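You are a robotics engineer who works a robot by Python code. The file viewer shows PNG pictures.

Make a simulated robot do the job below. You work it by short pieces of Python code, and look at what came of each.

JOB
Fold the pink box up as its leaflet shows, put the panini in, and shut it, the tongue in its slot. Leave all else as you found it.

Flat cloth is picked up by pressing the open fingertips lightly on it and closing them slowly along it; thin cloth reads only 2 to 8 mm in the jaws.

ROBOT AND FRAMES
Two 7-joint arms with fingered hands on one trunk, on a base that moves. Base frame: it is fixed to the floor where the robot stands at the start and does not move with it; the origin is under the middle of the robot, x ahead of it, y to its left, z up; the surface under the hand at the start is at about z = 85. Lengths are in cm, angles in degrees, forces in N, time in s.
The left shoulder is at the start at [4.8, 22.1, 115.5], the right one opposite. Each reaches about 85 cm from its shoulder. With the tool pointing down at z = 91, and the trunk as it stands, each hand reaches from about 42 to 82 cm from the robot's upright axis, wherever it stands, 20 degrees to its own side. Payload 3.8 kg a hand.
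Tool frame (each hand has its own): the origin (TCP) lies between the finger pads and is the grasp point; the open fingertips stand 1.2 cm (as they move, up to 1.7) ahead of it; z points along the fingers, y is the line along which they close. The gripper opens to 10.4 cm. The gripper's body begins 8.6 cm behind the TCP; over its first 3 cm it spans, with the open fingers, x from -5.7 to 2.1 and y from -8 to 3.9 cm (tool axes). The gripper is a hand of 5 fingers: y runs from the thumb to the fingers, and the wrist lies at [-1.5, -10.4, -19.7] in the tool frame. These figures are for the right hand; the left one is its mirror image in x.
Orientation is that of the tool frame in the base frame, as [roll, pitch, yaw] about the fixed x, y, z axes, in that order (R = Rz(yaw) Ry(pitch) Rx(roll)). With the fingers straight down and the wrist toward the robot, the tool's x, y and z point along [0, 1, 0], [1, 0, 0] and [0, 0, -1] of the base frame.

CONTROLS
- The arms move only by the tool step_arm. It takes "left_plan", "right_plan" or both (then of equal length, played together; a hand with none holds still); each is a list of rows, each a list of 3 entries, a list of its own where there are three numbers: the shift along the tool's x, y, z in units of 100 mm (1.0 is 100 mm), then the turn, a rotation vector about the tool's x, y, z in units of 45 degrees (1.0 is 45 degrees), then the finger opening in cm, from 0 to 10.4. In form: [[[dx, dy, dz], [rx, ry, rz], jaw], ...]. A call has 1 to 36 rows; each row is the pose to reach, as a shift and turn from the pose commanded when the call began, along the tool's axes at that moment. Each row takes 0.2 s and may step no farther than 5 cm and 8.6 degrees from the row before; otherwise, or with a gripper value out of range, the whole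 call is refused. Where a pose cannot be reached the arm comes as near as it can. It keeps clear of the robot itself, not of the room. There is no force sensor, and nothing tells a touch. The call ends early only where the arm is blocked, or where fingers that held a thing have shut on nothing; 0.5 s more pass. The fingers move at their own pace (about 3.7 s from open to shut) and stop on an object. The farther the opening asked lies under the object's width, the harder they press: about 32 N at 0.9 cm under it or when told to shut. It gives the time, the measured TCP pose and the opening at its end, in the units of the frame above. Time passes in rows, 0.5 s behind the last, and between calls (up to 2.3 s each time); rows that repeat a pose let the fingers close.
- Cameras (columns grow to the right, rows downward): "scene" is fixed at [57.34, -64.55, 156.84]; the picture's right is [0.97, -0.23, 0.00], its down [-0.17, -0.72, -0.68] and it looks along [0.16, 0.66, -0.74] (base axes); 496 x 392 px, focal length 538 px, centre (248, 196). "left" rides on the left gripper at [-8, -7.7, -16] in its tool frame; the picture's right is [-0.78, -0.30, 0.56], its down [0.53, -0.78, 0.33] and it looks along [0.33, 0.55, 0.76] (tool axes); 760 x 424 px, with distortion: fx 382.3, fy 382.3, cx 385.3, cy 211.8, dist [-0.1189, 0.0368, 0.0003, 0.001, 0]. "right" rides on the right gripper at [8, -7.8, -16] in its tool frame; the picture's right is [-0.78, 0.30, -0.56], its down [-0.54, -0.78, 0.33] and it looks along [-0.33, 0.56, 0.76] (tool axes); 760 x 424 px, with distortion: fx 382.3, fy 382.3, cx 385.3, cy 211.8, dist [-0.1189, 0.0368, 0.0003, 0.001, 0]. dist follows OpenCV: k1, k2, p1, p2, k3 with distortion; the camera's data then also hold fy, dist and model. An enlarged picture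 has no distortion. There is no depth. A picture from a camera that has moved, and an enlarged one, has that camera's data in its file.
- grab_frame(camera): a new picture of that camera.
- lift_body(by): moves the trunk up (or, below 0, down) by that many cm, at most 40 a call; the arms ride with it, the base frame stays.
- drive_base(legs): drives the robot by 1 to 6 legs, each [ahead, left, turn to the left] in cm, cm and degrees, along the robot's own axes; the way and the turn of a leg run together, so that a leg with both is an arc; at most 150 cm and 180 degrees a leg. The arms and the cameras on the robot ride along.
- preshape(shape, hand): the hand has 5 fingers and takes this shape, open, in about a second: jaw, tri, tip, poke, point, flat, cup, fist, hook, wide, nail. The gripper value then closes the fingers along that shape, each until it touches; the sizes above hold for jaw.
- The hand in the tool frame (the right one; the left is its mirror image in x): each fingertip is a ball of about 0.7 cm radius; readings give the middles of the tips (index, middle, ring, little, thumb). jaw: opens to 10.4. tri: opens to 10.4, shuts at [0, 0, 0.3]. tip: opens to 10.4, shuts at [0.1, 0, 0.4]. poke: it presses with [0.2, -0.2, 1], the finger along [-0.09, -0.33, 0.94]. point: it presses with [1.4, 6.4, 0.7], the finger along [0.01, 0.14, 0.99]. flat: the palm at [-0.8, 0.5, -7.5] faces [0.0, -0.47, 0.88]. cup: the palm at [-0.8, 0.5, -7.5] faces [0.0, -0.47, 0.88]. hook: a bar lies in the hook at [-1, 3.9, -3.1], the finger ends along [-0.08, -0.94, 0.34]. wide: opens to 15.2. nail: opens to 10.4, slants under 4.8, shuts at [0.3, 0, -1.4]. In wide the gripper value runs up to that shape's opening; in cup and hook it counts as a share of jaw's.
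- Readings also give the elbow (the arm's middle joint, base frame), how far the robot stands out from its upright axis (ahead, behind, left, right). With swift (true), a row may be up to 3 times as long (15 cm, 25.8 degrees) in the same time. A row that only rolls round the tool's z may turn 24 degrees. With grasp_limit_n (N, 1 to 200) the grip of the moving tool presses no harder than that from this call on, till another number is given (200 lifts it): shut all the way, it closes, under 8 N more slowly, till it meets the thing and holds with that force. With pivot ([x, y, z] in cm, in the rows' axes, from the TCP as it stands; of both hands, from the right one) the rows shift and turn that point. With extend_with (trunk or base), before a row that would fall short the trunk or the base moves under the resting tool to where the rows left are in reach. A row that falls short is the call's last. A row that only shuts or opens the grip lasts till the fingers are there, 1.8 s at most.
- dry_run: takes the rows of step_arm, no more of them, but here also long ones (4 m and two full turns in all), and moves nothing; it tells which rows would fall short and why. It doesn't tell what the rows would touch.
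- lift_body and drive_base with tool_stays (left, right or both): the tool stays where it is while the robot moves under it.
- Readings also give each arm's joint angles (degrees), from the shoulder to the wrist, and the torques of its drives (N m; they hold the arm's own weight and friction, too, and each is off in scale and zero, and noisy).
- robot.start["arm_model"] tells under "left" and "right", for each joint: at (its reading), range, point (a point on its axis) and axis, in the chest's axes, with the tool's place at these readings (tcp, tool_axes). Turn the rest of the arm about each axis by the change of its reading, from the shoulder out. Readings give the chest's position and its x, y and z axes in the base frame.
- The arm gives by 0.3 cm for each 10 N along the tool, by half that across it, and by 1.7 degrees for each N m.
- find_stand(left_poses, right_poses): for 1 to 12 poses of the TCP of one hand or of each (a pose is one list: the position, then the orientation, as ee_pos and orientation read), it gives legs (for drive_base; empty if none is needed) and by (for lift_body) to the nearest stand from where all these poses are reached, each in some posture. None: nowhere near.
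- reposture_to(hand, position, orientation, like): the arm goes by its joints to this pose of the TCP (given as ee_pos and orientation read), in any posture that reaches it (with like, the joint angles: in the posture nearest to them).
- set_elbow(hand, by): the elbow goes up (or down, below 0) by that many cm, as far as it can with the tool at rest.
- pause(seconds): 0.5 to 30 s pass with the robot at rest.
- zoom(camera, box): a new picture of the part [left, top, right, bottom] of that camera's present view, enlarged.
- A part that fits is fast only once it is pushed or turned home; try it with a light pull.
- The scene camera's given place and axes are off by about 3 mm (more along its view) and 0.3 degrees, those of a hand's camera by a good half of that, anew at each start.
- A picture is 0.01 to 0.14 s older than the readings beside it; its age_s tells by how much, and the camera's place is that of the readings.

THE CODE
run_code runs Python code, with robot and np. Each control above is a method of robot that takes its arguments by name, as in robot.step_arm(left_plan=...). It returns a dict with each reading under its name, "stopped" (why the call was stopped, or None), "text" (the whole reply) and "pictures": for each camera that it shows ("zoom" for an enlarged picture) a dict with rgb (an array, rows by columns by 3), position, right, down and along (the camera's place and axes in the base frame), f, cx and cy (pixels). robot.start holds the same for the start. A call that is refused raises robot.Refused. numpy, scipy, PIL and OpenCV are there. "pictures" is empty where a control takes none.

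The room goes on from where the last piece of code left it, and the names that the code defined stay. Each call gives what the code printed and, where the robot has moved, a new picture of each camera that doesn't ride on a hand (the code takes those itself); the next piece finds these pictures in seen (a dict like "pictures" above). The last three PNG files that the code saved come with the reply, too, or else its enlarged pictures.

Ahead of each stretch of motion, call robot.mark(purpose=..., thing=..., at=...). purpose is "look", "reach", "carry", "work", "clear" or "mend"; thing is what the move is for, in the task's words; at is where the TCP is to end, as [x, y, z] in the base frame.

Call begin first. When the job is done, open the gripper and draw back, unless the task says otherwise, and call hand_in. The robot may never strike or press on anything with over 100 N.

Request:
begin()

```text
The code runs in /workdir/runs/start0.
t: 0.0
left_ee_pos: [47.58, 14.87, 103.21]
left_orientation: [180.0, 0.1, 90.0]
left_gripper_width: 10.36
left_shape: jaw
left_fingertips: [[-0.6, 5.84, 0.33], [1.11, 5.84, 0.35], [2.77, 5.98, 0.02], [4.31, 5.66, -1.97], [0.05, -5.93, 0.2]]
left_joint angles: [53.0, 30.5, -26.7, 125.7, 34.6, -115.0, 42.3]
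left_joint torques: [15.42, 1.22, 7.16, 2.59, -0.45, 0.63, 0.04]
left_elbow: [24.86, 35.68, 99.3]
right_ee_pos: [44.61, -24.18, 107.15]
right_orientation: [180.0, 0.0, 89.9]
right_gripper_width: 10.36
right_shape: jaw
right_fingertips: [[0.65, 5.78, 0.37], [-1.1, 5.9, 0.43], [-2.77, 5.8, 0.04], [-4.33, 5.76, -1.87], [-0.05, -5.88, 0.22]]
right_joint angles: [55.0, 58.5, -19.5, 130.0, 61.4, -104.3, 44.7]
right_joint torques: [13.79, 3.61, 4.15, 1.02, -0.4, 0.72, 0.01]
right_elbow: [18.5, -46.53, 106.5]
trunk travel left (down, up): [-23.3, 22.3]
robot x, y, heading: [0.2, 0.28, -0.1]
stands out: [55.2, 31.6, 43.0, 54.5]
chest position: [0.87, 0.19, 116.02]
chest axes: [[0.9913, 0.0, -0.1319], [0.0, 1.0, 0.0], [0.1319, 0.0, 0.9913]]
at 0 s; pictures: scene
```

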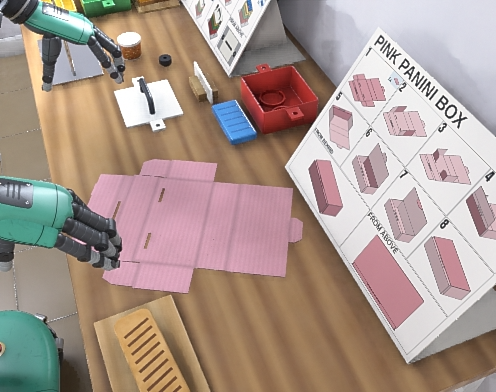

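```python
from PIL import Image
import json
def save(p,name):
    Image.fromarray(p['rgb']).save(name)
r=robot.zoom(camera="scene",box=[280,20,496,200]); save(r['pictures']['zoom'],'a.png'); print(r['text'], r['pictures']['zoom']['rgb'].shape)
r=robot.zoom(camera="scene",box=[280,140,496,370]); save(r['pictures']['zoom'],'b.png')
r=robot.zoom(camera="scene",box=[70,140,320,310]); save(r['pictures']['zoom'],'c.png')
print({k:v for k,v in r['pictures']['zoom'].items() if k!='rgb'})
print(robot.start.keys())
print(robot.start['arm_model'])
```

```text
2.18 times; it has an f, cx and cy of its own (392, 496, 3)
{'position': array([ 57.34, -64.55, 156.84]), 'right': array([ 0.9734, -0.2291,  0.    ]), 'down': array([-0.1686, -0.7161, -0.6774]), 'along': array([ 0.1552,  0.6594, -0.7356]), 'f': 1068.4, 'cx': 353.2, 'cy': 138.5, 'age_s': 0.095}
dict_keys(['stopped', 'text', 't', 'left_ee_pos', 'left_orientation', 'left_gripper_width', 'left_shape', 'left_fingertips', 'left_joint angles', 'left_joint torques', 'left_elbow', 'right_ee_pos', 'right_orientation', 'right_gripper_width', 'right_shape', 'right_fingertips', 'right_joint angles', 'right_joint torques', 'right_elbow', 'trunk travel left (down, up)', 'robot x, y, heading', 'stands out', 'chest position', 'chest axes', 'pictures', 'arm_model'])
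{'left': {'at': [53.02, 30.52, -26.67, 125.72, 34.58, -114.95, 42.34], 'range': [[-66.0, 170.0], [-23.0, 147.0], [-147.0, 147.0], [2.0, 144.0], [-164.0, 164.0], [-115.0, 115.0], [-172.0, 172.0]], 'point': [[3.97, 15.21, 0.02], [3.97, 22.11, 0.02], [10.0, 26.56, -4.52], [26.2, 35.8, -13.4], [31.01, 29.94, -5.56], [35.07, 16.33, 11.63], [38.93, 16.33, 7.71]], 'axis': [[0.0, -1.0, 0.0], [0.6014, 0.0, 0.799], [-0.6883, -0.5078, 0.5181], [0.0926, -0.7698, -0.6315], [-0.1822, 0.6104, -0.7708], [-0.4794, -0.7396, -0.4724], [-0.7014, -0.0005, 0.7127]], 'slides': [False, False, False, False, False, False, False], 'tcp': [48.01, 14.84, -6.55], 'tool_axes': [[-0.0008, 1.0, -0.0001], [0.9913, 0.0008, 0.1313], [0.1313, 0.0001, -0.9913]]}, 'right': {'at': [54.98, 58.48, -19.5, 130.03, 61.4, -104.31, 44.7], 'range': [[-66.0, 170.0], [-23.0, 147.0], [-147.0, 147.0], [2.0, 144.0], [-164.0, 164.0], [-115.0, 115.0], [-172.0, 172.0]], 'point': [[3.97, -15.2, 0.02], [3.97, -22.11, 0.02], [7.72, -29.57, -2.6], [18.76, -46.48, -6.93], [24.53, -40.93, 0.46], [31.61, -25.72, 15.16], [35.47, -25.72, 11.24]], 'axis': [[0.0, -1.0, 0.0], [-0.5737, 0.0, -0.8191], [0.4282, -0.8525, -0.2999], [-0.4666, -0.4928, 0.7344], [0.3171, 0.6819, 0.6591], [0.5015, -0.7104, 0.4938], [0.7016, 0.0, -0.7126]], 'slides': [False, False, False, False, False, False, False], 'tcp': [44.55, -24.22, -3.02], 'tool_axes': [[-0.0003, 1.0, -0.0003], [0.9913, 0.0003, 0.1315], [0.1315, -0.0003, -0.9913]]}}
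at 0 s; pictures: a.png, b.png, c.png
```

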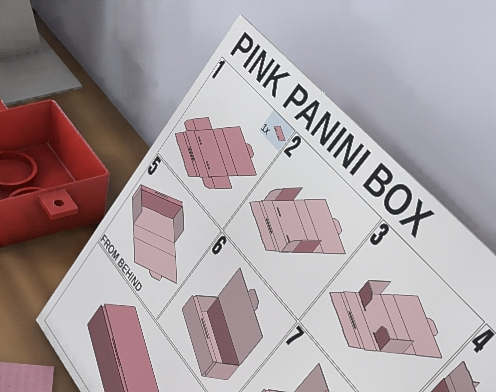

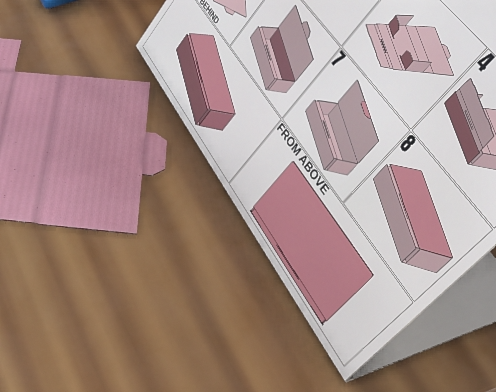

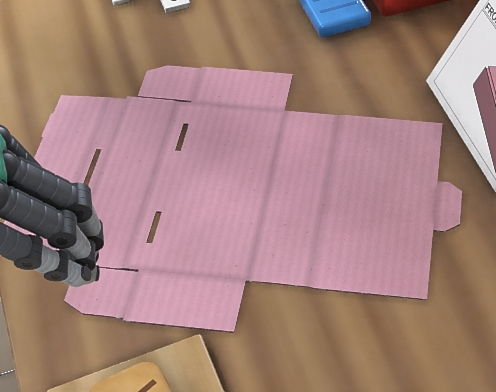

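```python
rl=robot.grab_frame(camera="left"); save(rl['pictures']['left'],'a.png')
rr=robot.grab_frame(camera="right"); save(rr['pictures']['right'],'b.png')
for p in (rl['pictures']['left'],rr['pictures']['right']): print({k:v for k,v in p.items() if k!='rgb'})
```

```text
{'position': array([ 40.12,   6.89, 119.21]), 'right': array([-0.2955, -0.7759, -0.5573]), 'down': array([-0.7783,  0.5339, -0.3306]), 'along': array([ 0.5541,  0.3361, -0.7617]), 'f': 382.3, 'cx': 385.3, 'cy': 211.8, 'fy': 382.3, 'dist': array([-0.1189,  0.0368,  0.0003,  0.001 ,  0.    ]), 'model': 'radial', 'age_s': 0.029}
{'position': array([ 36.97, -16.22, 123.3 ]), 'right': array([ 0.2975, -0.7757,  0.5566]), 'down': array([-0.7764, -0.5359, -0.3317]), 'along': array([ 0.5556, -0.3334, -0.7617]), 'f': 382.3, 'cx': 385.3, 'cy': 211.8, 'fy': 382.3, 'dist': array([-0.1189,  0.0368,  0.0003,  0.001 ,  0.    ]), 'model': 'radial', 'age_s': 0.025}
at 0 s; pictures: a.png, b.png
```

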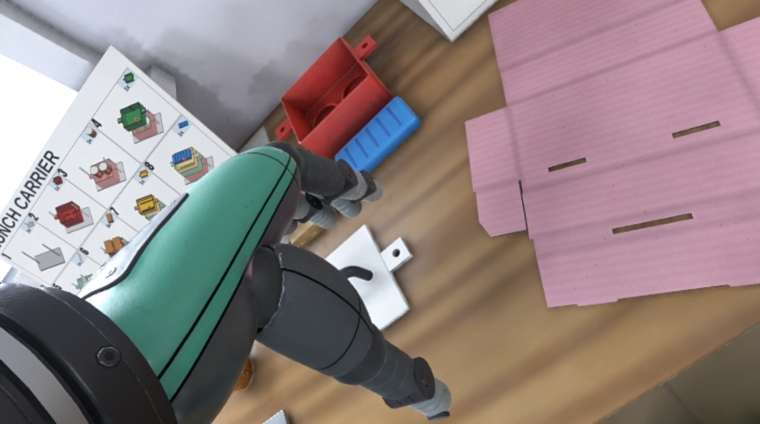

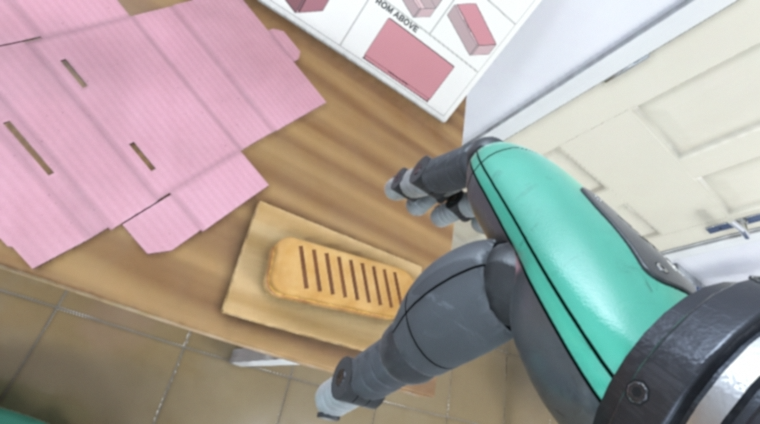

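```python
import cv2
S=robot.start['pictures']['scene']
def ray(p,u,v):
    if 'dist' in p and p.get('dist') is not None:
        K=np.array([[p['f'],0,p['cx']],[0,p.get('fy',p['f']),p['cy']],[0,0,1]])
        x,y=cv2.undistortPoints(np.array([[[u,v]]],float),K,np.array(p['dist']))[0,0]
    else:
        x,y=(u-p['cx'])/p['f'],(v-p['cy'])/p['f']
    d=np.array(p['right'])*x+np.array(p['down'])*y+np.array(p['along'])
    return np.array(p['position']),d/np.linalg.norm(d)
def onz(p,u,v,z=85):
    o,d=ray(p,u,v); return o+d*(z-o[2])/d[2]
def proj(p,P):
    P=np.asarray(P,float); Q=P-np.array(p['position'])
    z=Q@np.array(p['along']); x=Q@np.array(p['right'])/z; y=Q@np.array(p['down'])/z
    if 'dist' in p and p.get('dist') is not None:
        k1,k2,p1,p2,k3=p['dist']; r2=x*x+y*y; s=1+k1*r2+k2*r2*r2+k3*r2**3
        x,y=x*s+2*p1*x*y+p2*(r2+2*x*x), y*s+p1*(r2+2*y*y)+2*p2*x*y
    return np.stack([p['cx']+p['f']*x,p['cy']+p.get('fy',p['f'])*y],-1)
def tri(*obs):
    A=np.zeros((3,3));b=np.zeros(3)
    for p,u,v in obs:
        o,d=ray(p,u,v);M=np.eye(3)-np.outer(d,d);A+=M;b+=M@o
    X=np.linalg.solve(A,b)
    return X,[np.linalg.norm(np.cross(X-ray(p,u,v)[0],ray(p,u,v)[1])) for p,u,v in obs]
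def rect(p,O,U,V,w,h):
    uu,vv=np.meshgrid(np.arange(w),np.arange(h))
    P=np.array(O)+uu[...,None]*np.array(U)+vv[...,None]*np.array(V)
    m=proj(p,P).astype(np.float32)
    return cv2.remap(p['rgb'],m[...,0],m[...,1],cv2.INTER_CUBIC)
BL=onz(S,286,167);BR=onz(S,409,362);print(BL,BR)
u=(BR-BL)/np.linalg.norm(BR-BL)
o,d=ray(S,381,27); t=((BL-o)@u)/(d@u); TL=o+t*d; print(TL)
v=(BL-TL)/np.linalg.norm(BL-TL); W=np.linalg.norm(BR-BL);H=np.linalg.norm(BL-TL);print(W,H)
sc=45
acc=np.zeros((int(H*sc),int(W*sc),3));cnt=np.zeros(acc.shape[:2])
for x0 in range(280,496,66):
  for y0 in range(20,370,52):
    x1=min(x0,496-83); 
    z=robot.zoom(camera="scene",box=[x1,min(y0,392-66),x1+83,min(y0,392-66)+66])['pictures']['zoom']
    im=rect(z,TL,u/sc,v/sc,acc.shape[1],acc.shape[0])
    m=cv2.erode((im.sum(2)>0).astype(np.uint8),np.ones((7,7)))
    acc+=im*m[...,None];cnt+=m
leaf=(acc/np.maximum(cnt,1)[...,None]).astype(np.uint8)
Image.fromarray(leaf).save('a.png');print(leaf.shape)
```

```text
[81.27937726  5.51000999 85.        ] [ 87.33001355 -36.3929363   85.        ]
[ 96.50322099   7.70827883 111.173238  ]
42.33753780312176 30.358461609888977
(1366, 1905, 3)
at 0 s; pictures: a.png
```

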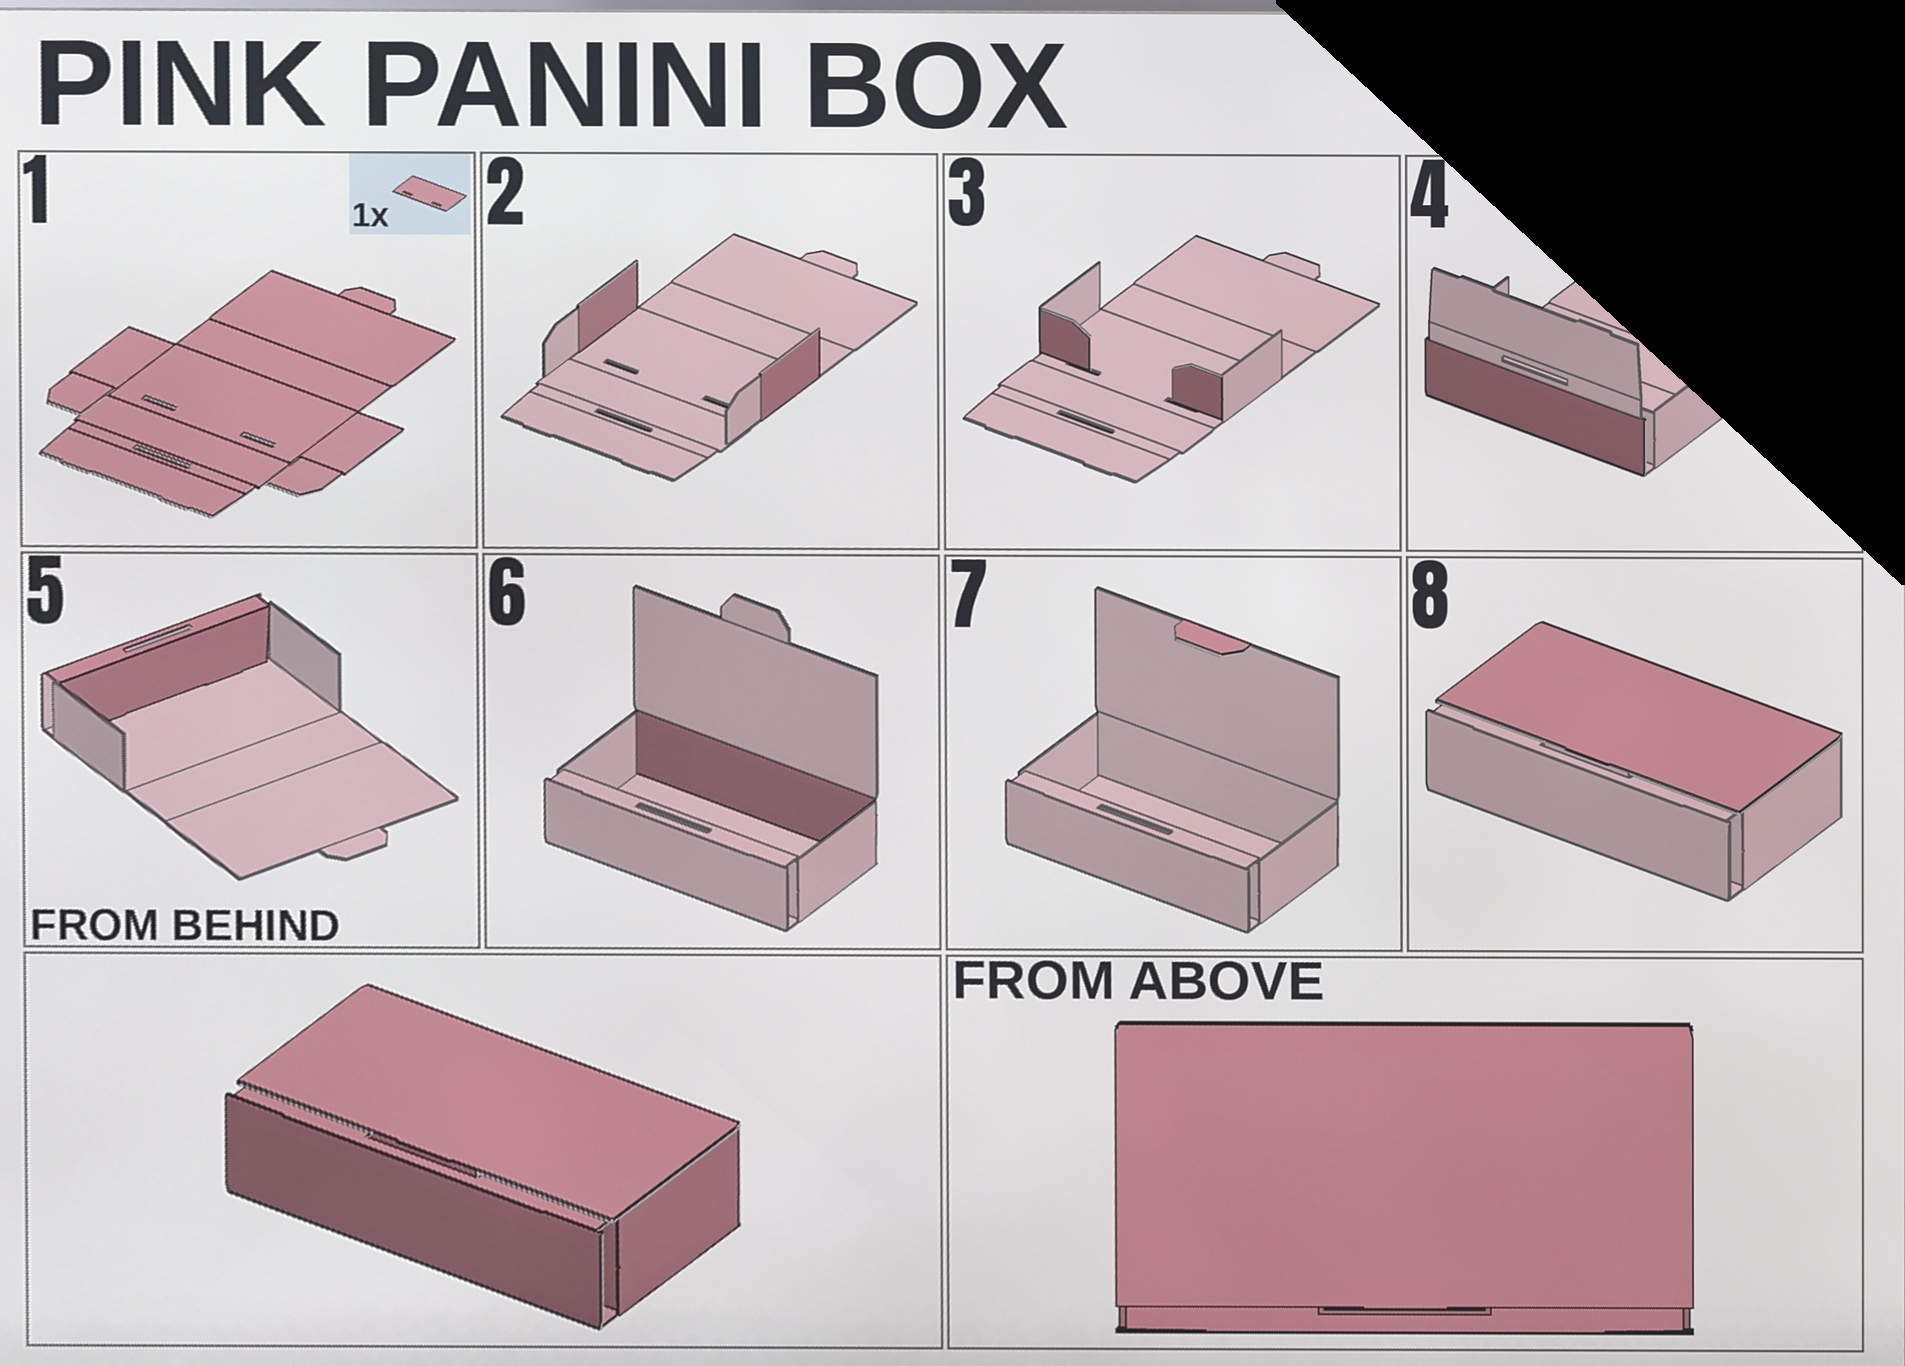

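```python
def mosaic_shots(cam,boxes):
    return [robot.zoom(camera=cam,box=list(map(int,b)))['pictures']['zoom'] for b in boxes]
def top(ps,x0,x1,y0,y1,sc=25,z=85.2,grid=True):
    # picture: right = -y, up = +x
    w=int((y1-y0)*sc);h=int((x1-x0)*sc)
    acc=np.zeros((h,w,3));cnt=np.zeros((h,w))
    for p in ps:
        im=rect(p,[x1,y1,z],[0,-1/sc,0],[-1/sc,0,0],w,h)
        m=cv2.erode((im.sum(2)>0).astype(np.uint8),np.ones((7,7)))
        acc+=im*m[...,None];cnt+=m
    im=(acc/np.maximum(cnt,1)[...,None]).astype(np.uint8).copy()
    if grid:
        for x in range(int(np.ceil(x0/5))*5,int(x1)+1,5):
            for y in range(int(np.ceil(y0/5))*5,int(y1)+1,5):
                c=(int((y1-y)*sc),int((x1-x)*sc)); cv2.drawMarker(im,c,(0,0,255),cv2.MARKER_CROSS,8,1)
                if x%10==0 and y%10==0: cv2.putText(im,f"{x},{y}",(c[0]+3,c[1]-3),0,0.4,(0,0,255),1)
    return im
sh=mosaic_shots('scene',[[x,y,x+100,y+79] for x in (70,150,230) for y in (140,200,260,313)])
Image.fromarray(top(sh,35,85,-45,15)).save('a.png')
lh=mosaic_shots('left',[[x,y,x+200,y+112] for x in (420,560) for y in (0,90,180,270)])
Image.fromarray(top(lh,35,85,-45,15)).save('b.png')
rh=mosaic_shots('right',[[x,y,x+200,y+112] for x in (0,150,280) for y in (0,90,180,270)])
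Image.fromarray(top(rh,35,85,-45,15)).save('c.png')
print(lh[0]['rgb'].shape)
```

```text
(422, 760, 3)
at 0 s; pictures: a.png, b.png, c.png
```

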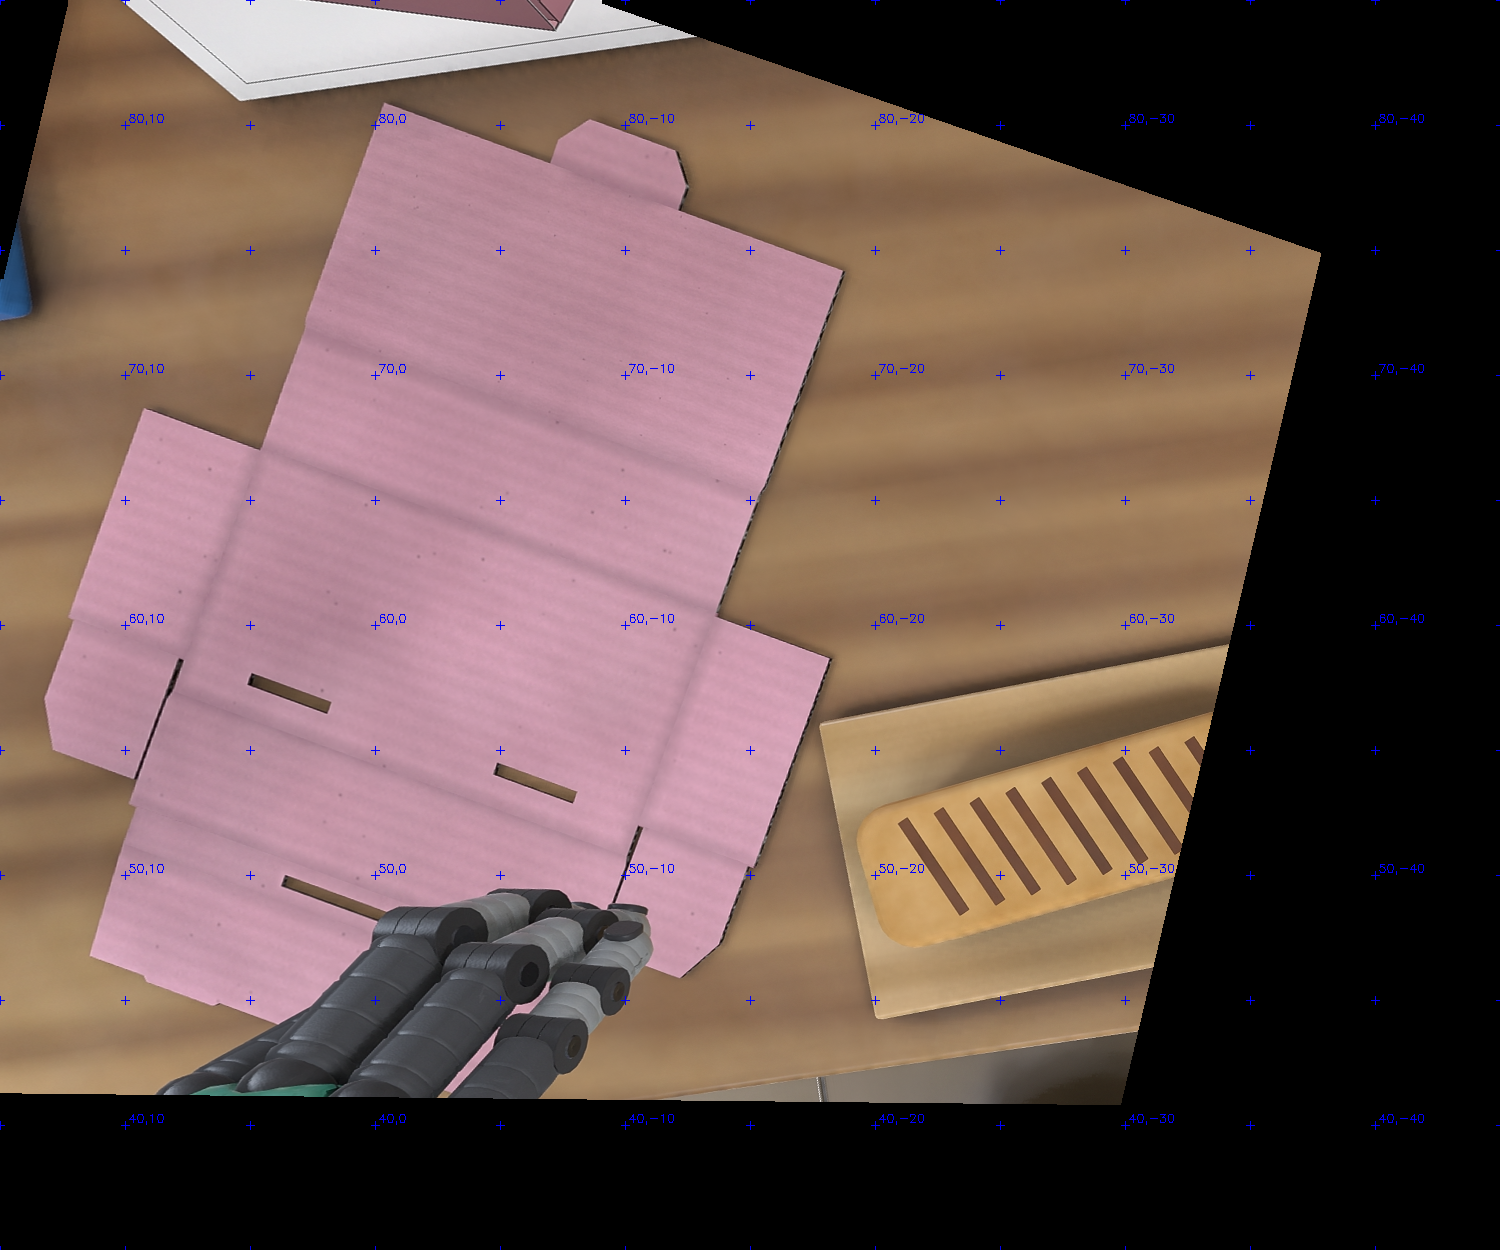

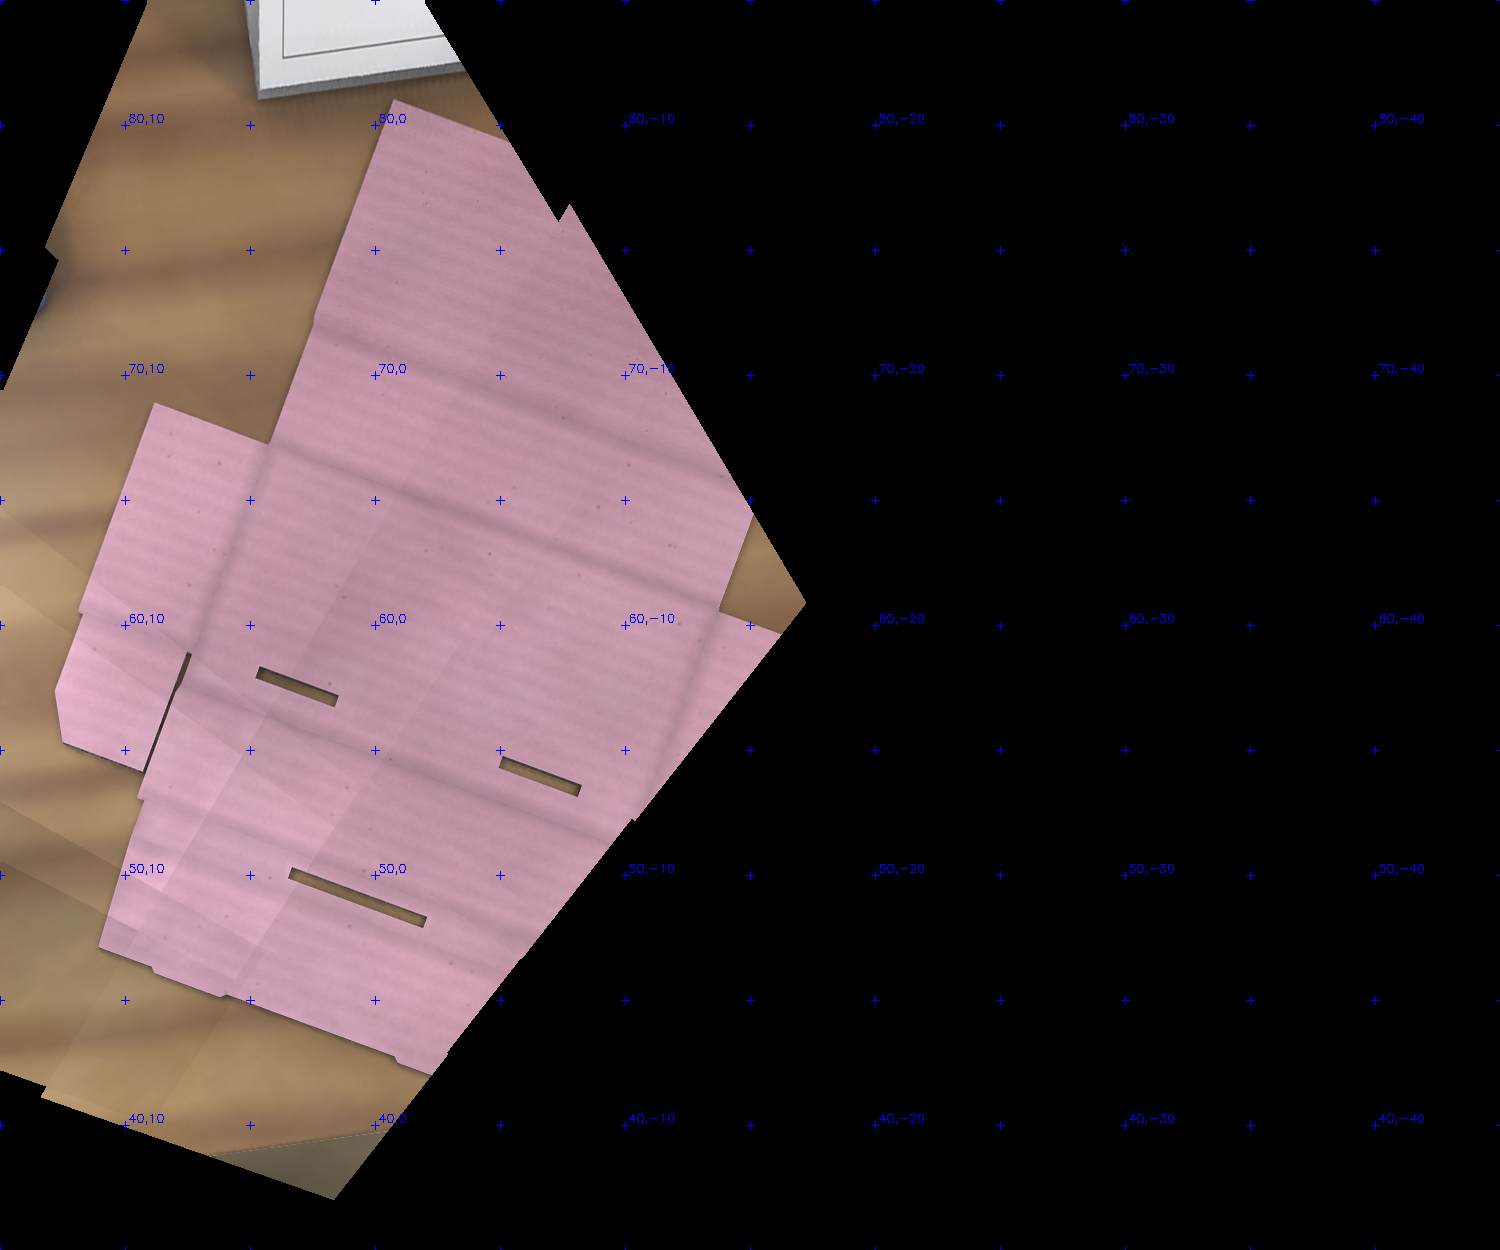

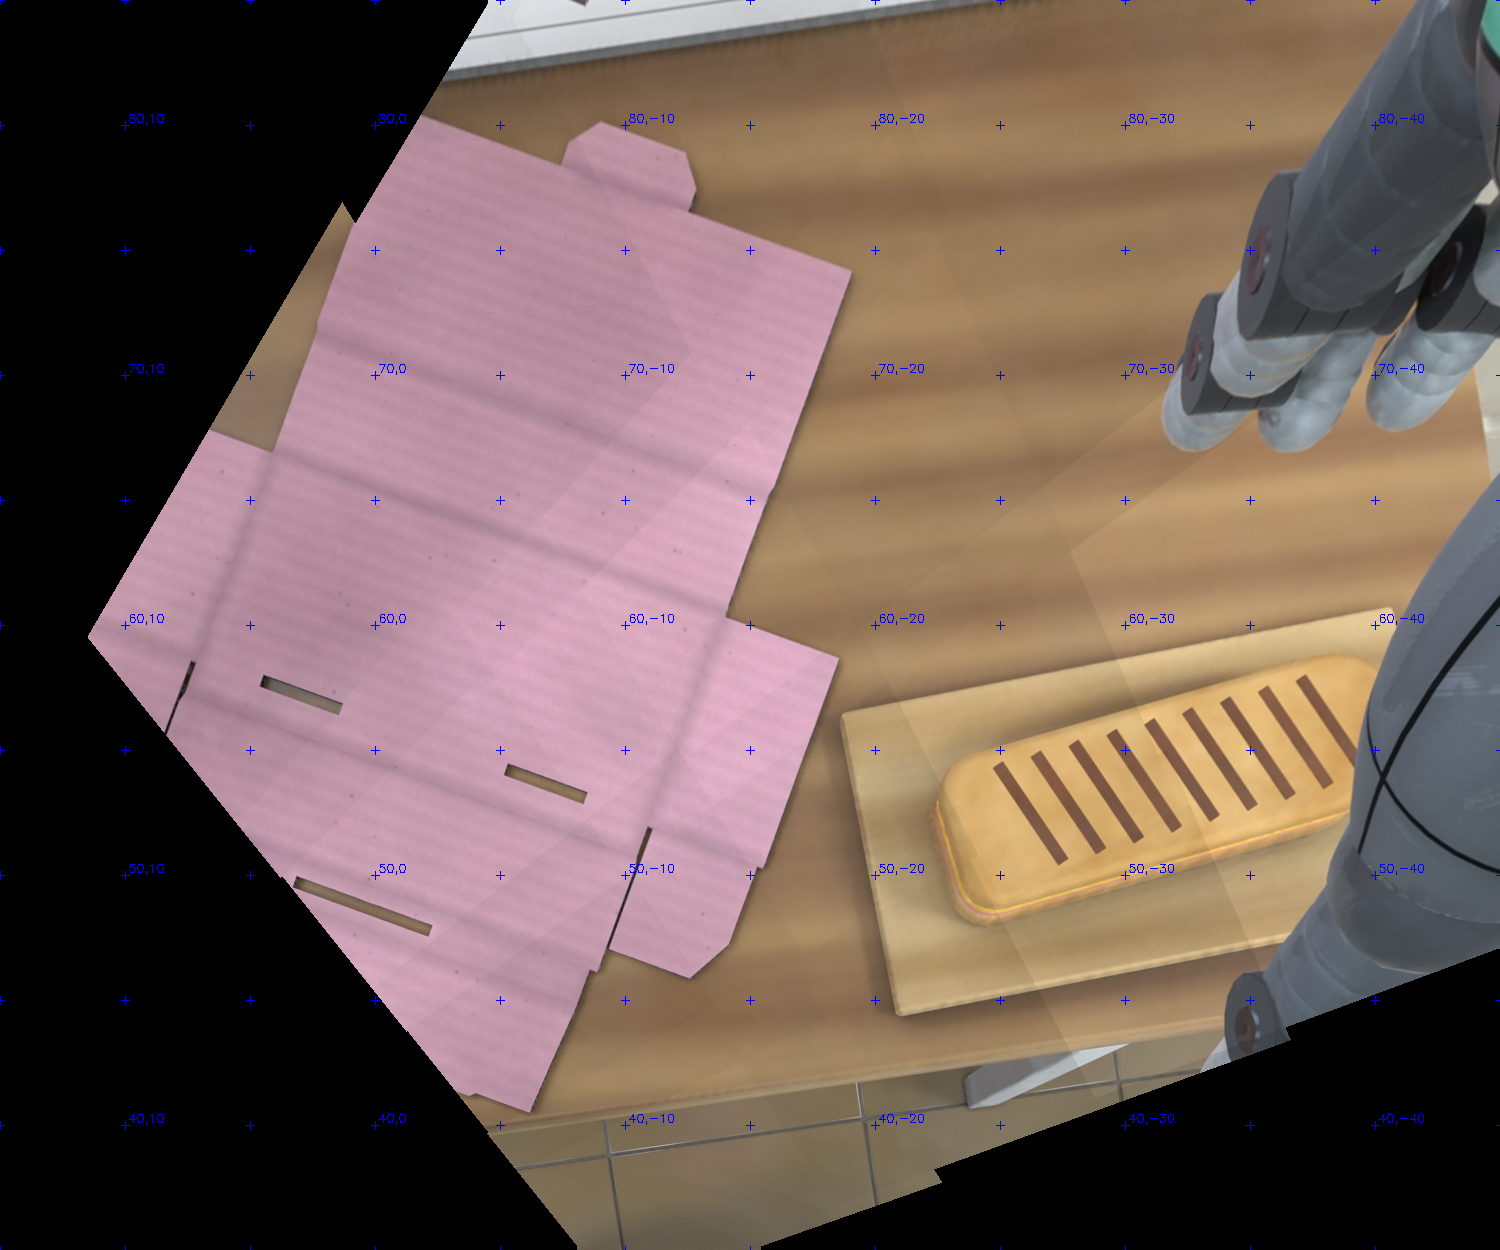

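```python
L0=rl['pictures']['left'];R0=rr['pictures']['right']
def tp(u,v): return np.array([85-v/25,15-u/25,85.2])
def tri2(*pairs):
    A=np.zeros((3,3));b=np.zeros(3);rs=[]
    for o,P in pairs:
        o=np.array(o);d=P-o;d/=np.linalg.norm(d);M=np.eye(3)-np.outer(d,d);A+=M;b+=M@o;rs.append((o,d))
    X=np.linalg.solve(A,b);return X.round(2),[round(float(np.linalg.norm(np.cross(X-o,d))),2) for o,d in rs]
for s,l,r_ in [((252,674),(260,667),(264,676)),((574,803),(578,797),(584,804)),((261,450),(269,444),(273,452)),((717,617),(719,611),(726,617)),((285,876),(292,867),(297,877))]:
    print(tri2((L0['position'],tp(*l)),(R0['position'],tp(*r_))), tri2((S['position'],tp(*s)),(L0['position'],tp(*l)),(R0['position'],tp(*r_))))
print('board',tri2((S['position'],tp(821,724)),(R0['position'],tp(842,714))),tri2((S['position'],tp(877,1018)),(R0['position'],tp(898,1013))))
print('panini',tri2((S['position'],tp(903,821)),(R0['position'],tp(998,765))),tri2((S['position'],tp(965,912)),(R0['position'],tp(1063,861))))
print('ref',tri2((S['position'],tp(830,659)),(R0['position'],tp(839,658))))
a=tp(273,452);b=tp(726,617);print(np.degrees(np.arctan2(*(a-b)[:2])))
th=np.radians(-20.1)
def setbox(O,thdeg):
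    global BO,BR_,Bth
    Bth=thdeg;t=np.radians(thdeg);BO=np.array(O,float)
    BR_=np.array([[np.cos(t),-np.sin(t),0],[np.sin(t),np.cos(t),0],[0,0,1]])
def W_(p): return BO+np.asarray(p,float)@BR_.T
def B_(P): return (np.asarray(P,float)-BO)@BR_
c=(tp(191,658)+tp(648,824))/2;c[2]=85
setbox(c,-20.1);print(c)
def topb(ps,a0=-16,a1=30,b0=-20,b1=20,sc=30,z=0.2,grid=True):
    w=int((b1-b0)*sc);h=int((a1-a0)*sc)
    acc=np.zeros((h,w,3));cnt=np.zeros((h,w))
    for p in ps:
        im=rect(p,W_([a1,b1,z]),-BR_[:,1]/sc,-BR_[:,0]/sc,w,h)
        m=cv2.erode((im.sum(2)>0).astype(np.uint8),np.ones((7,7)))
        acc+=im*m[...,None];cnt+=m
    im=(acc/np.maximum(cnt,1)[...,None]).astype(np.uint8).copy()
    if grid:
        for x in range(int(np.ceil(a0)),int(a1)+1):
            for y in range(int(np.ceil(b0)),int(b1)+1):
                c=(int(round((b1-y)*sc)),int(round((a1-x)*sc)))
                if x%5==0 and y%5==0:
                    cv2.drawMarker(im,c,(0,0,255),cv2.MARKER_CROSS,8,1);cv2.putText(im,f"{x},{y}",(c[0]+3,c[1]-3),0,0.4,(0,0,255),1)
                else: cv2.circle(im,c,1,(0,0,255),-1)
    return im
Image.fromarray(topb(sh)).save('a.png');Image.fromarray(topb(lh)).save('b.png');Image.fromarray(topb(rh)).save('c.png')
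```

```text
(array([58.26,  4.59, 84.98]), [0.16, 0.16]) (array([58.05,  4.55, 85.41]), [0.12, 0.16, 0.24])
(array([53.14, -8.27, 84.79]), [0.12, 0.12]) (array([52.93, -8.18, 85.29]), [0.12, 0.18, 0.23])
(array([67.24,  4.23, 85.  ]), [0.13, 0.13]) (array([66.96,  4.2 , 85.4 ]), [0.12, 0.11, 0.22])
(array([ 60.73, -14.01,  84.73]), [0.1, 0.1]) (array([ 60.38, -13.84,  85.27]), [0.11, 0.18, 0.22])
(array([50.23,  3.3 , 84.87]), [0.18, 0.18]) (array([50.05,  3.26, 85.39]), [0.13, 0.23, 0.26])
board (array([ 56.  , -18.57,  86.22]), [0.08, 0.08]) (array([ 44.37, -20.75,  86.2 ]), [0.1, 0.1])
panini (array([ 52.43, -23.87,  89.66]), [0.07, 0.07]) (array([ 49.02, -26.18,  89.65]), [0.05, 0.05])
ref (array([ 58.57, -18.49,  85.54]), [0.09, 0.09])
20.013566795220132
[55.36 -1.78 85.  ]
at 0 s; pictures: a.png, b.png, c.png
```

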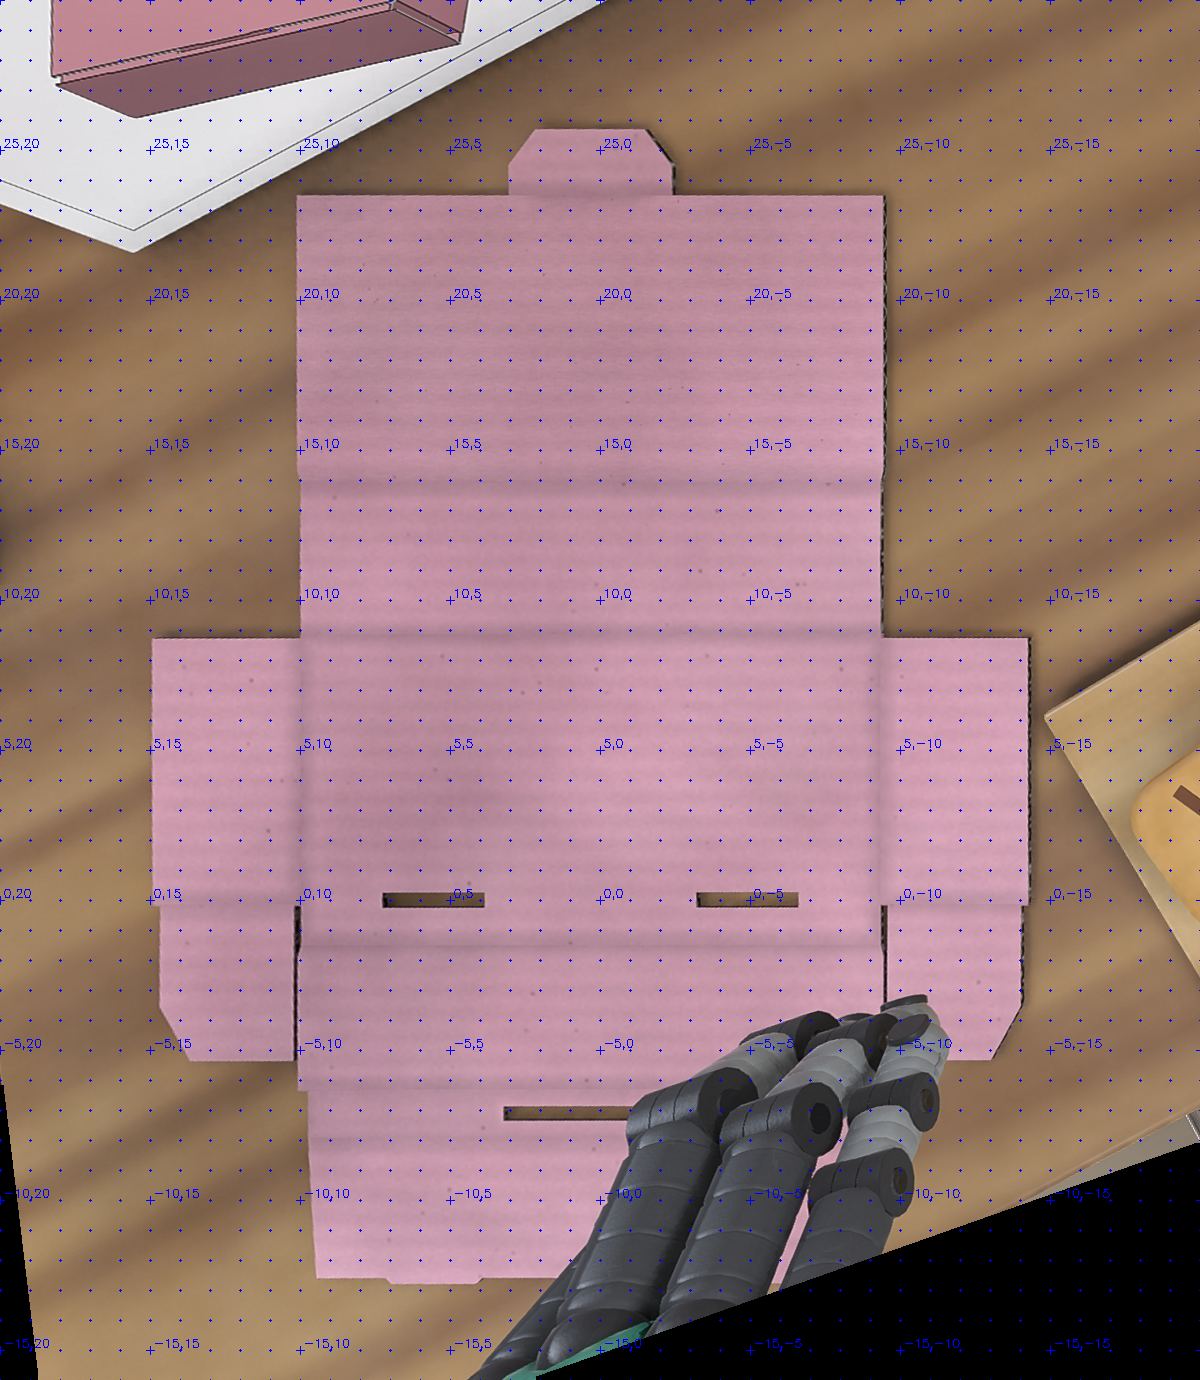

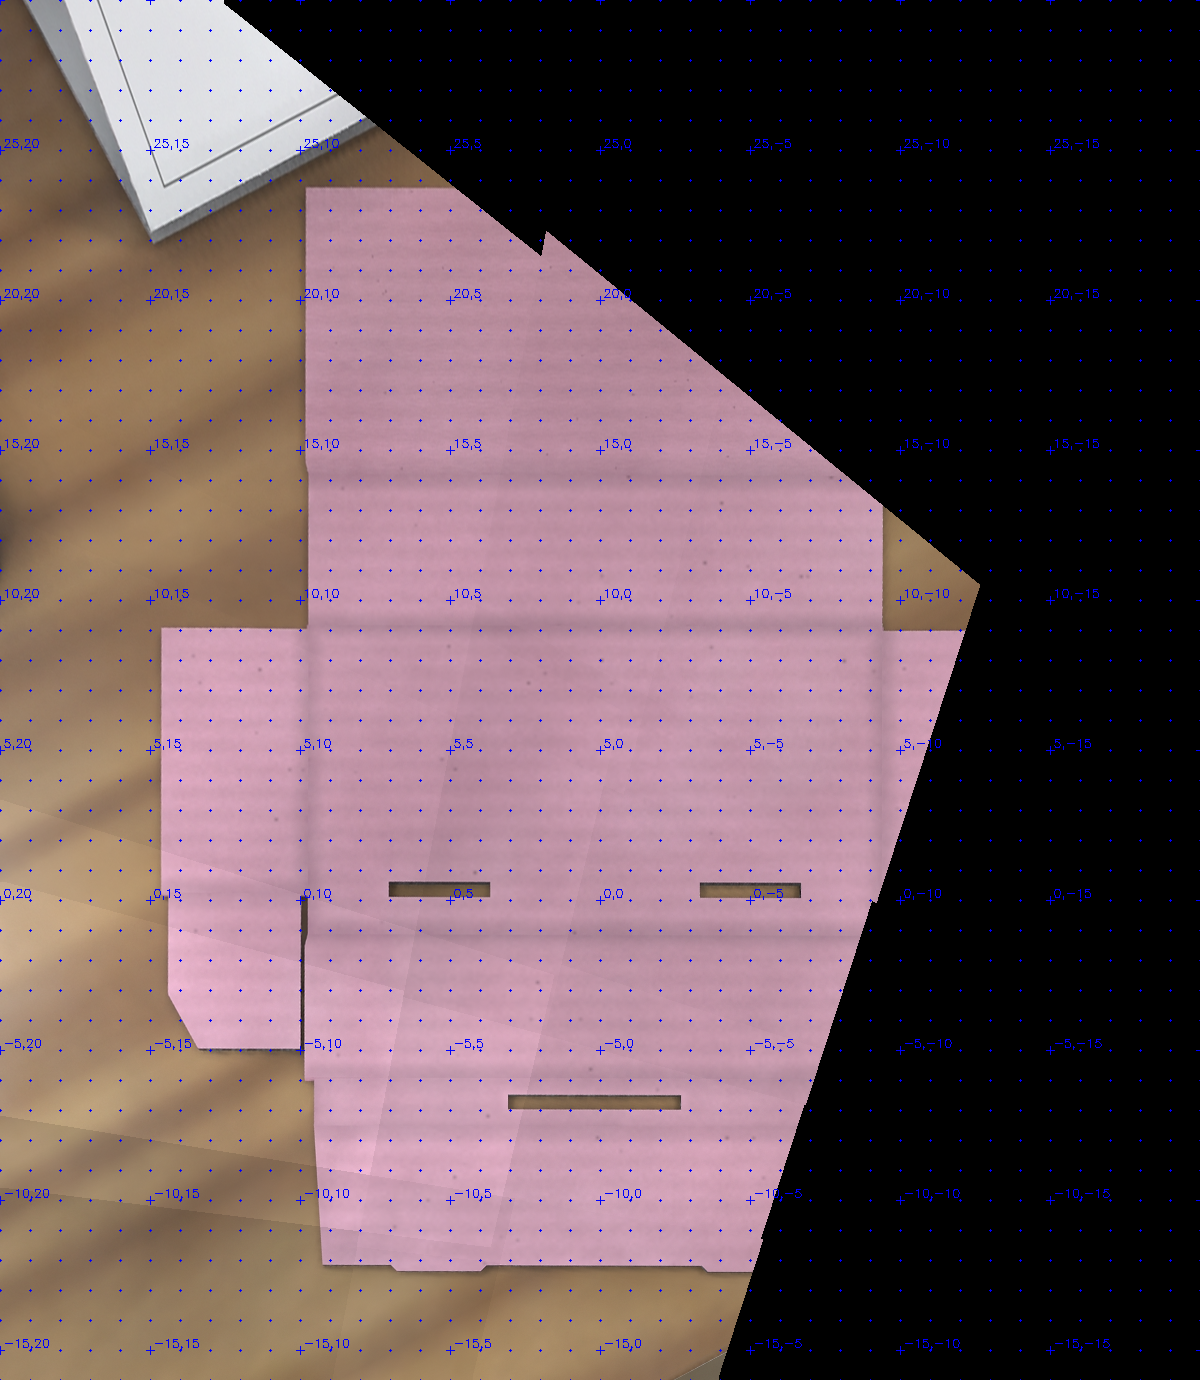

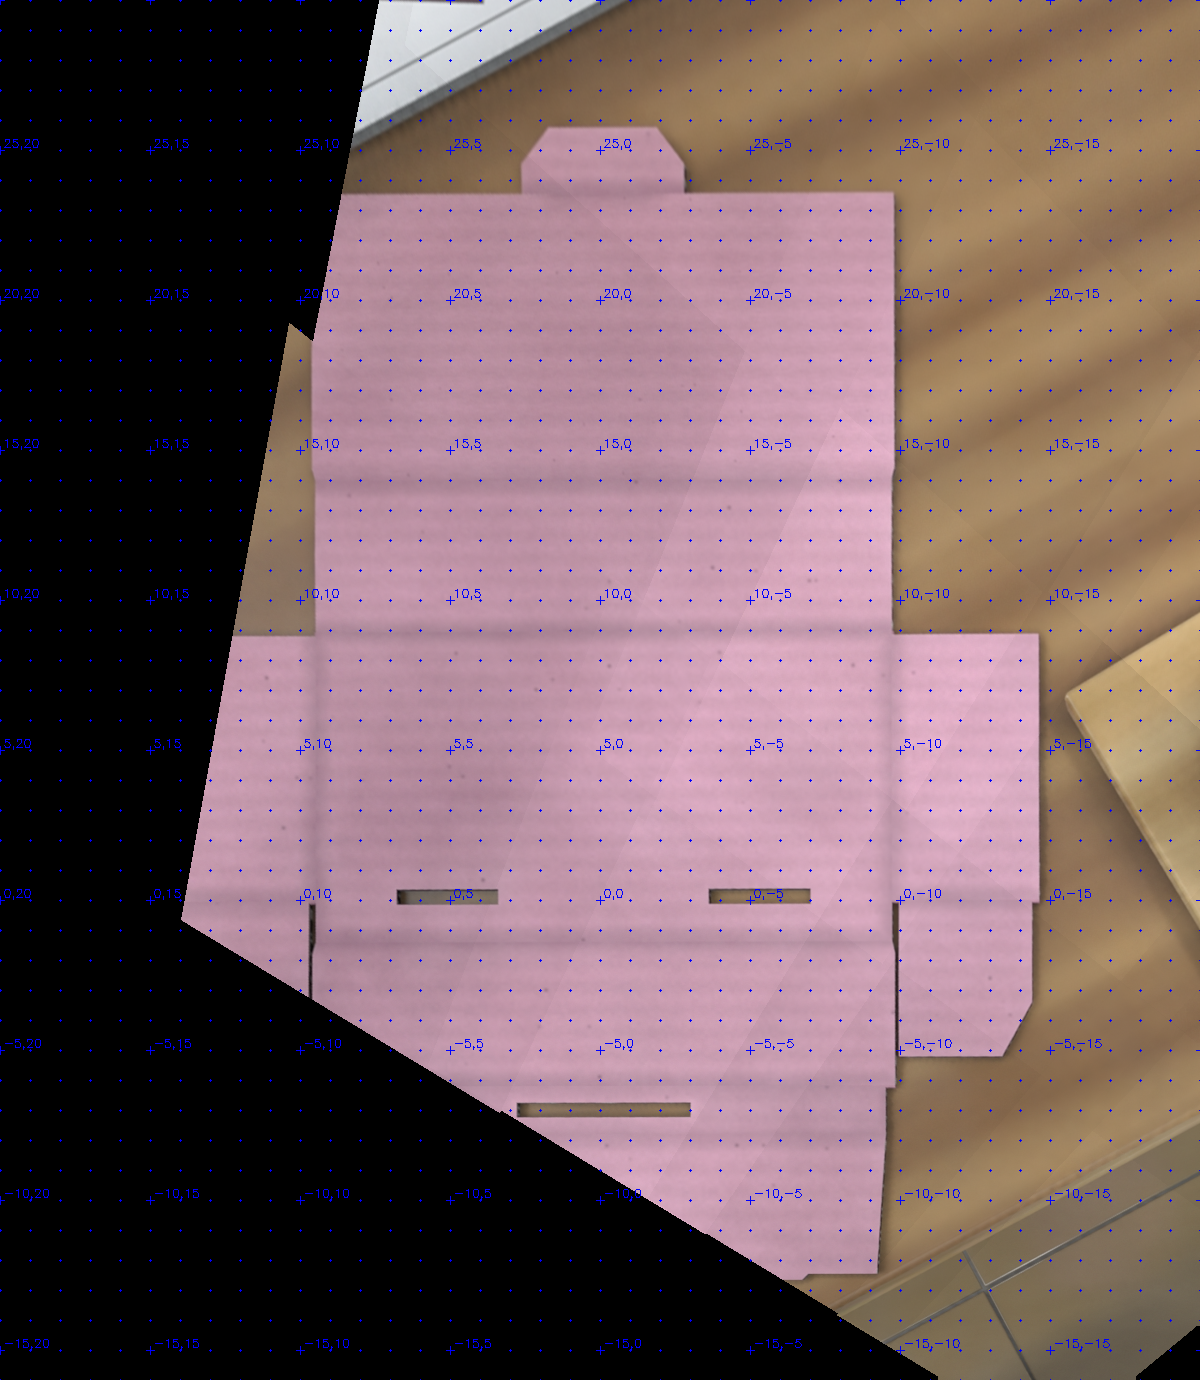

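```python
def Z(cam,box): return robot.zoom(camera=cam,box=[int(round(x)) for x in box])['pictures']['zoom']
def cat(ps,name,ax=1):
    ims=[p['rgb'] if isinstance(p,dict) else p for p in ps]
    if ax==1:
        h=max(i.shape[0] for i in ims); ims=[np.pad(i,((0,h-i.shape[0]),(0,4),(0,0))) for i in ims]
    else:
        w=max(i.shape[1] for i in ims); ims=[np.pad(i,((0,4),(0,w-i.shape[1]),(0,0))) for i in ims]
    im=np.concatenate(ims,ax)
    if name: Image.fromarray(im).save(name)
    return im
cat([Z('scene',[0,0,140,110]),Z('scene',[0,170,140,280]),Z('scene',[140,255,210,310])],'a.png')
cat([Z('right',[370,140,530,230]),Z('right',[270,334,430,424])],'b.png')
cat([Z('left',[260,140,420,230]),Z('left',[340,334,500,424])],'c.png')
```

```text
at 0 s; pictures: a.png, b.png, c.png
```

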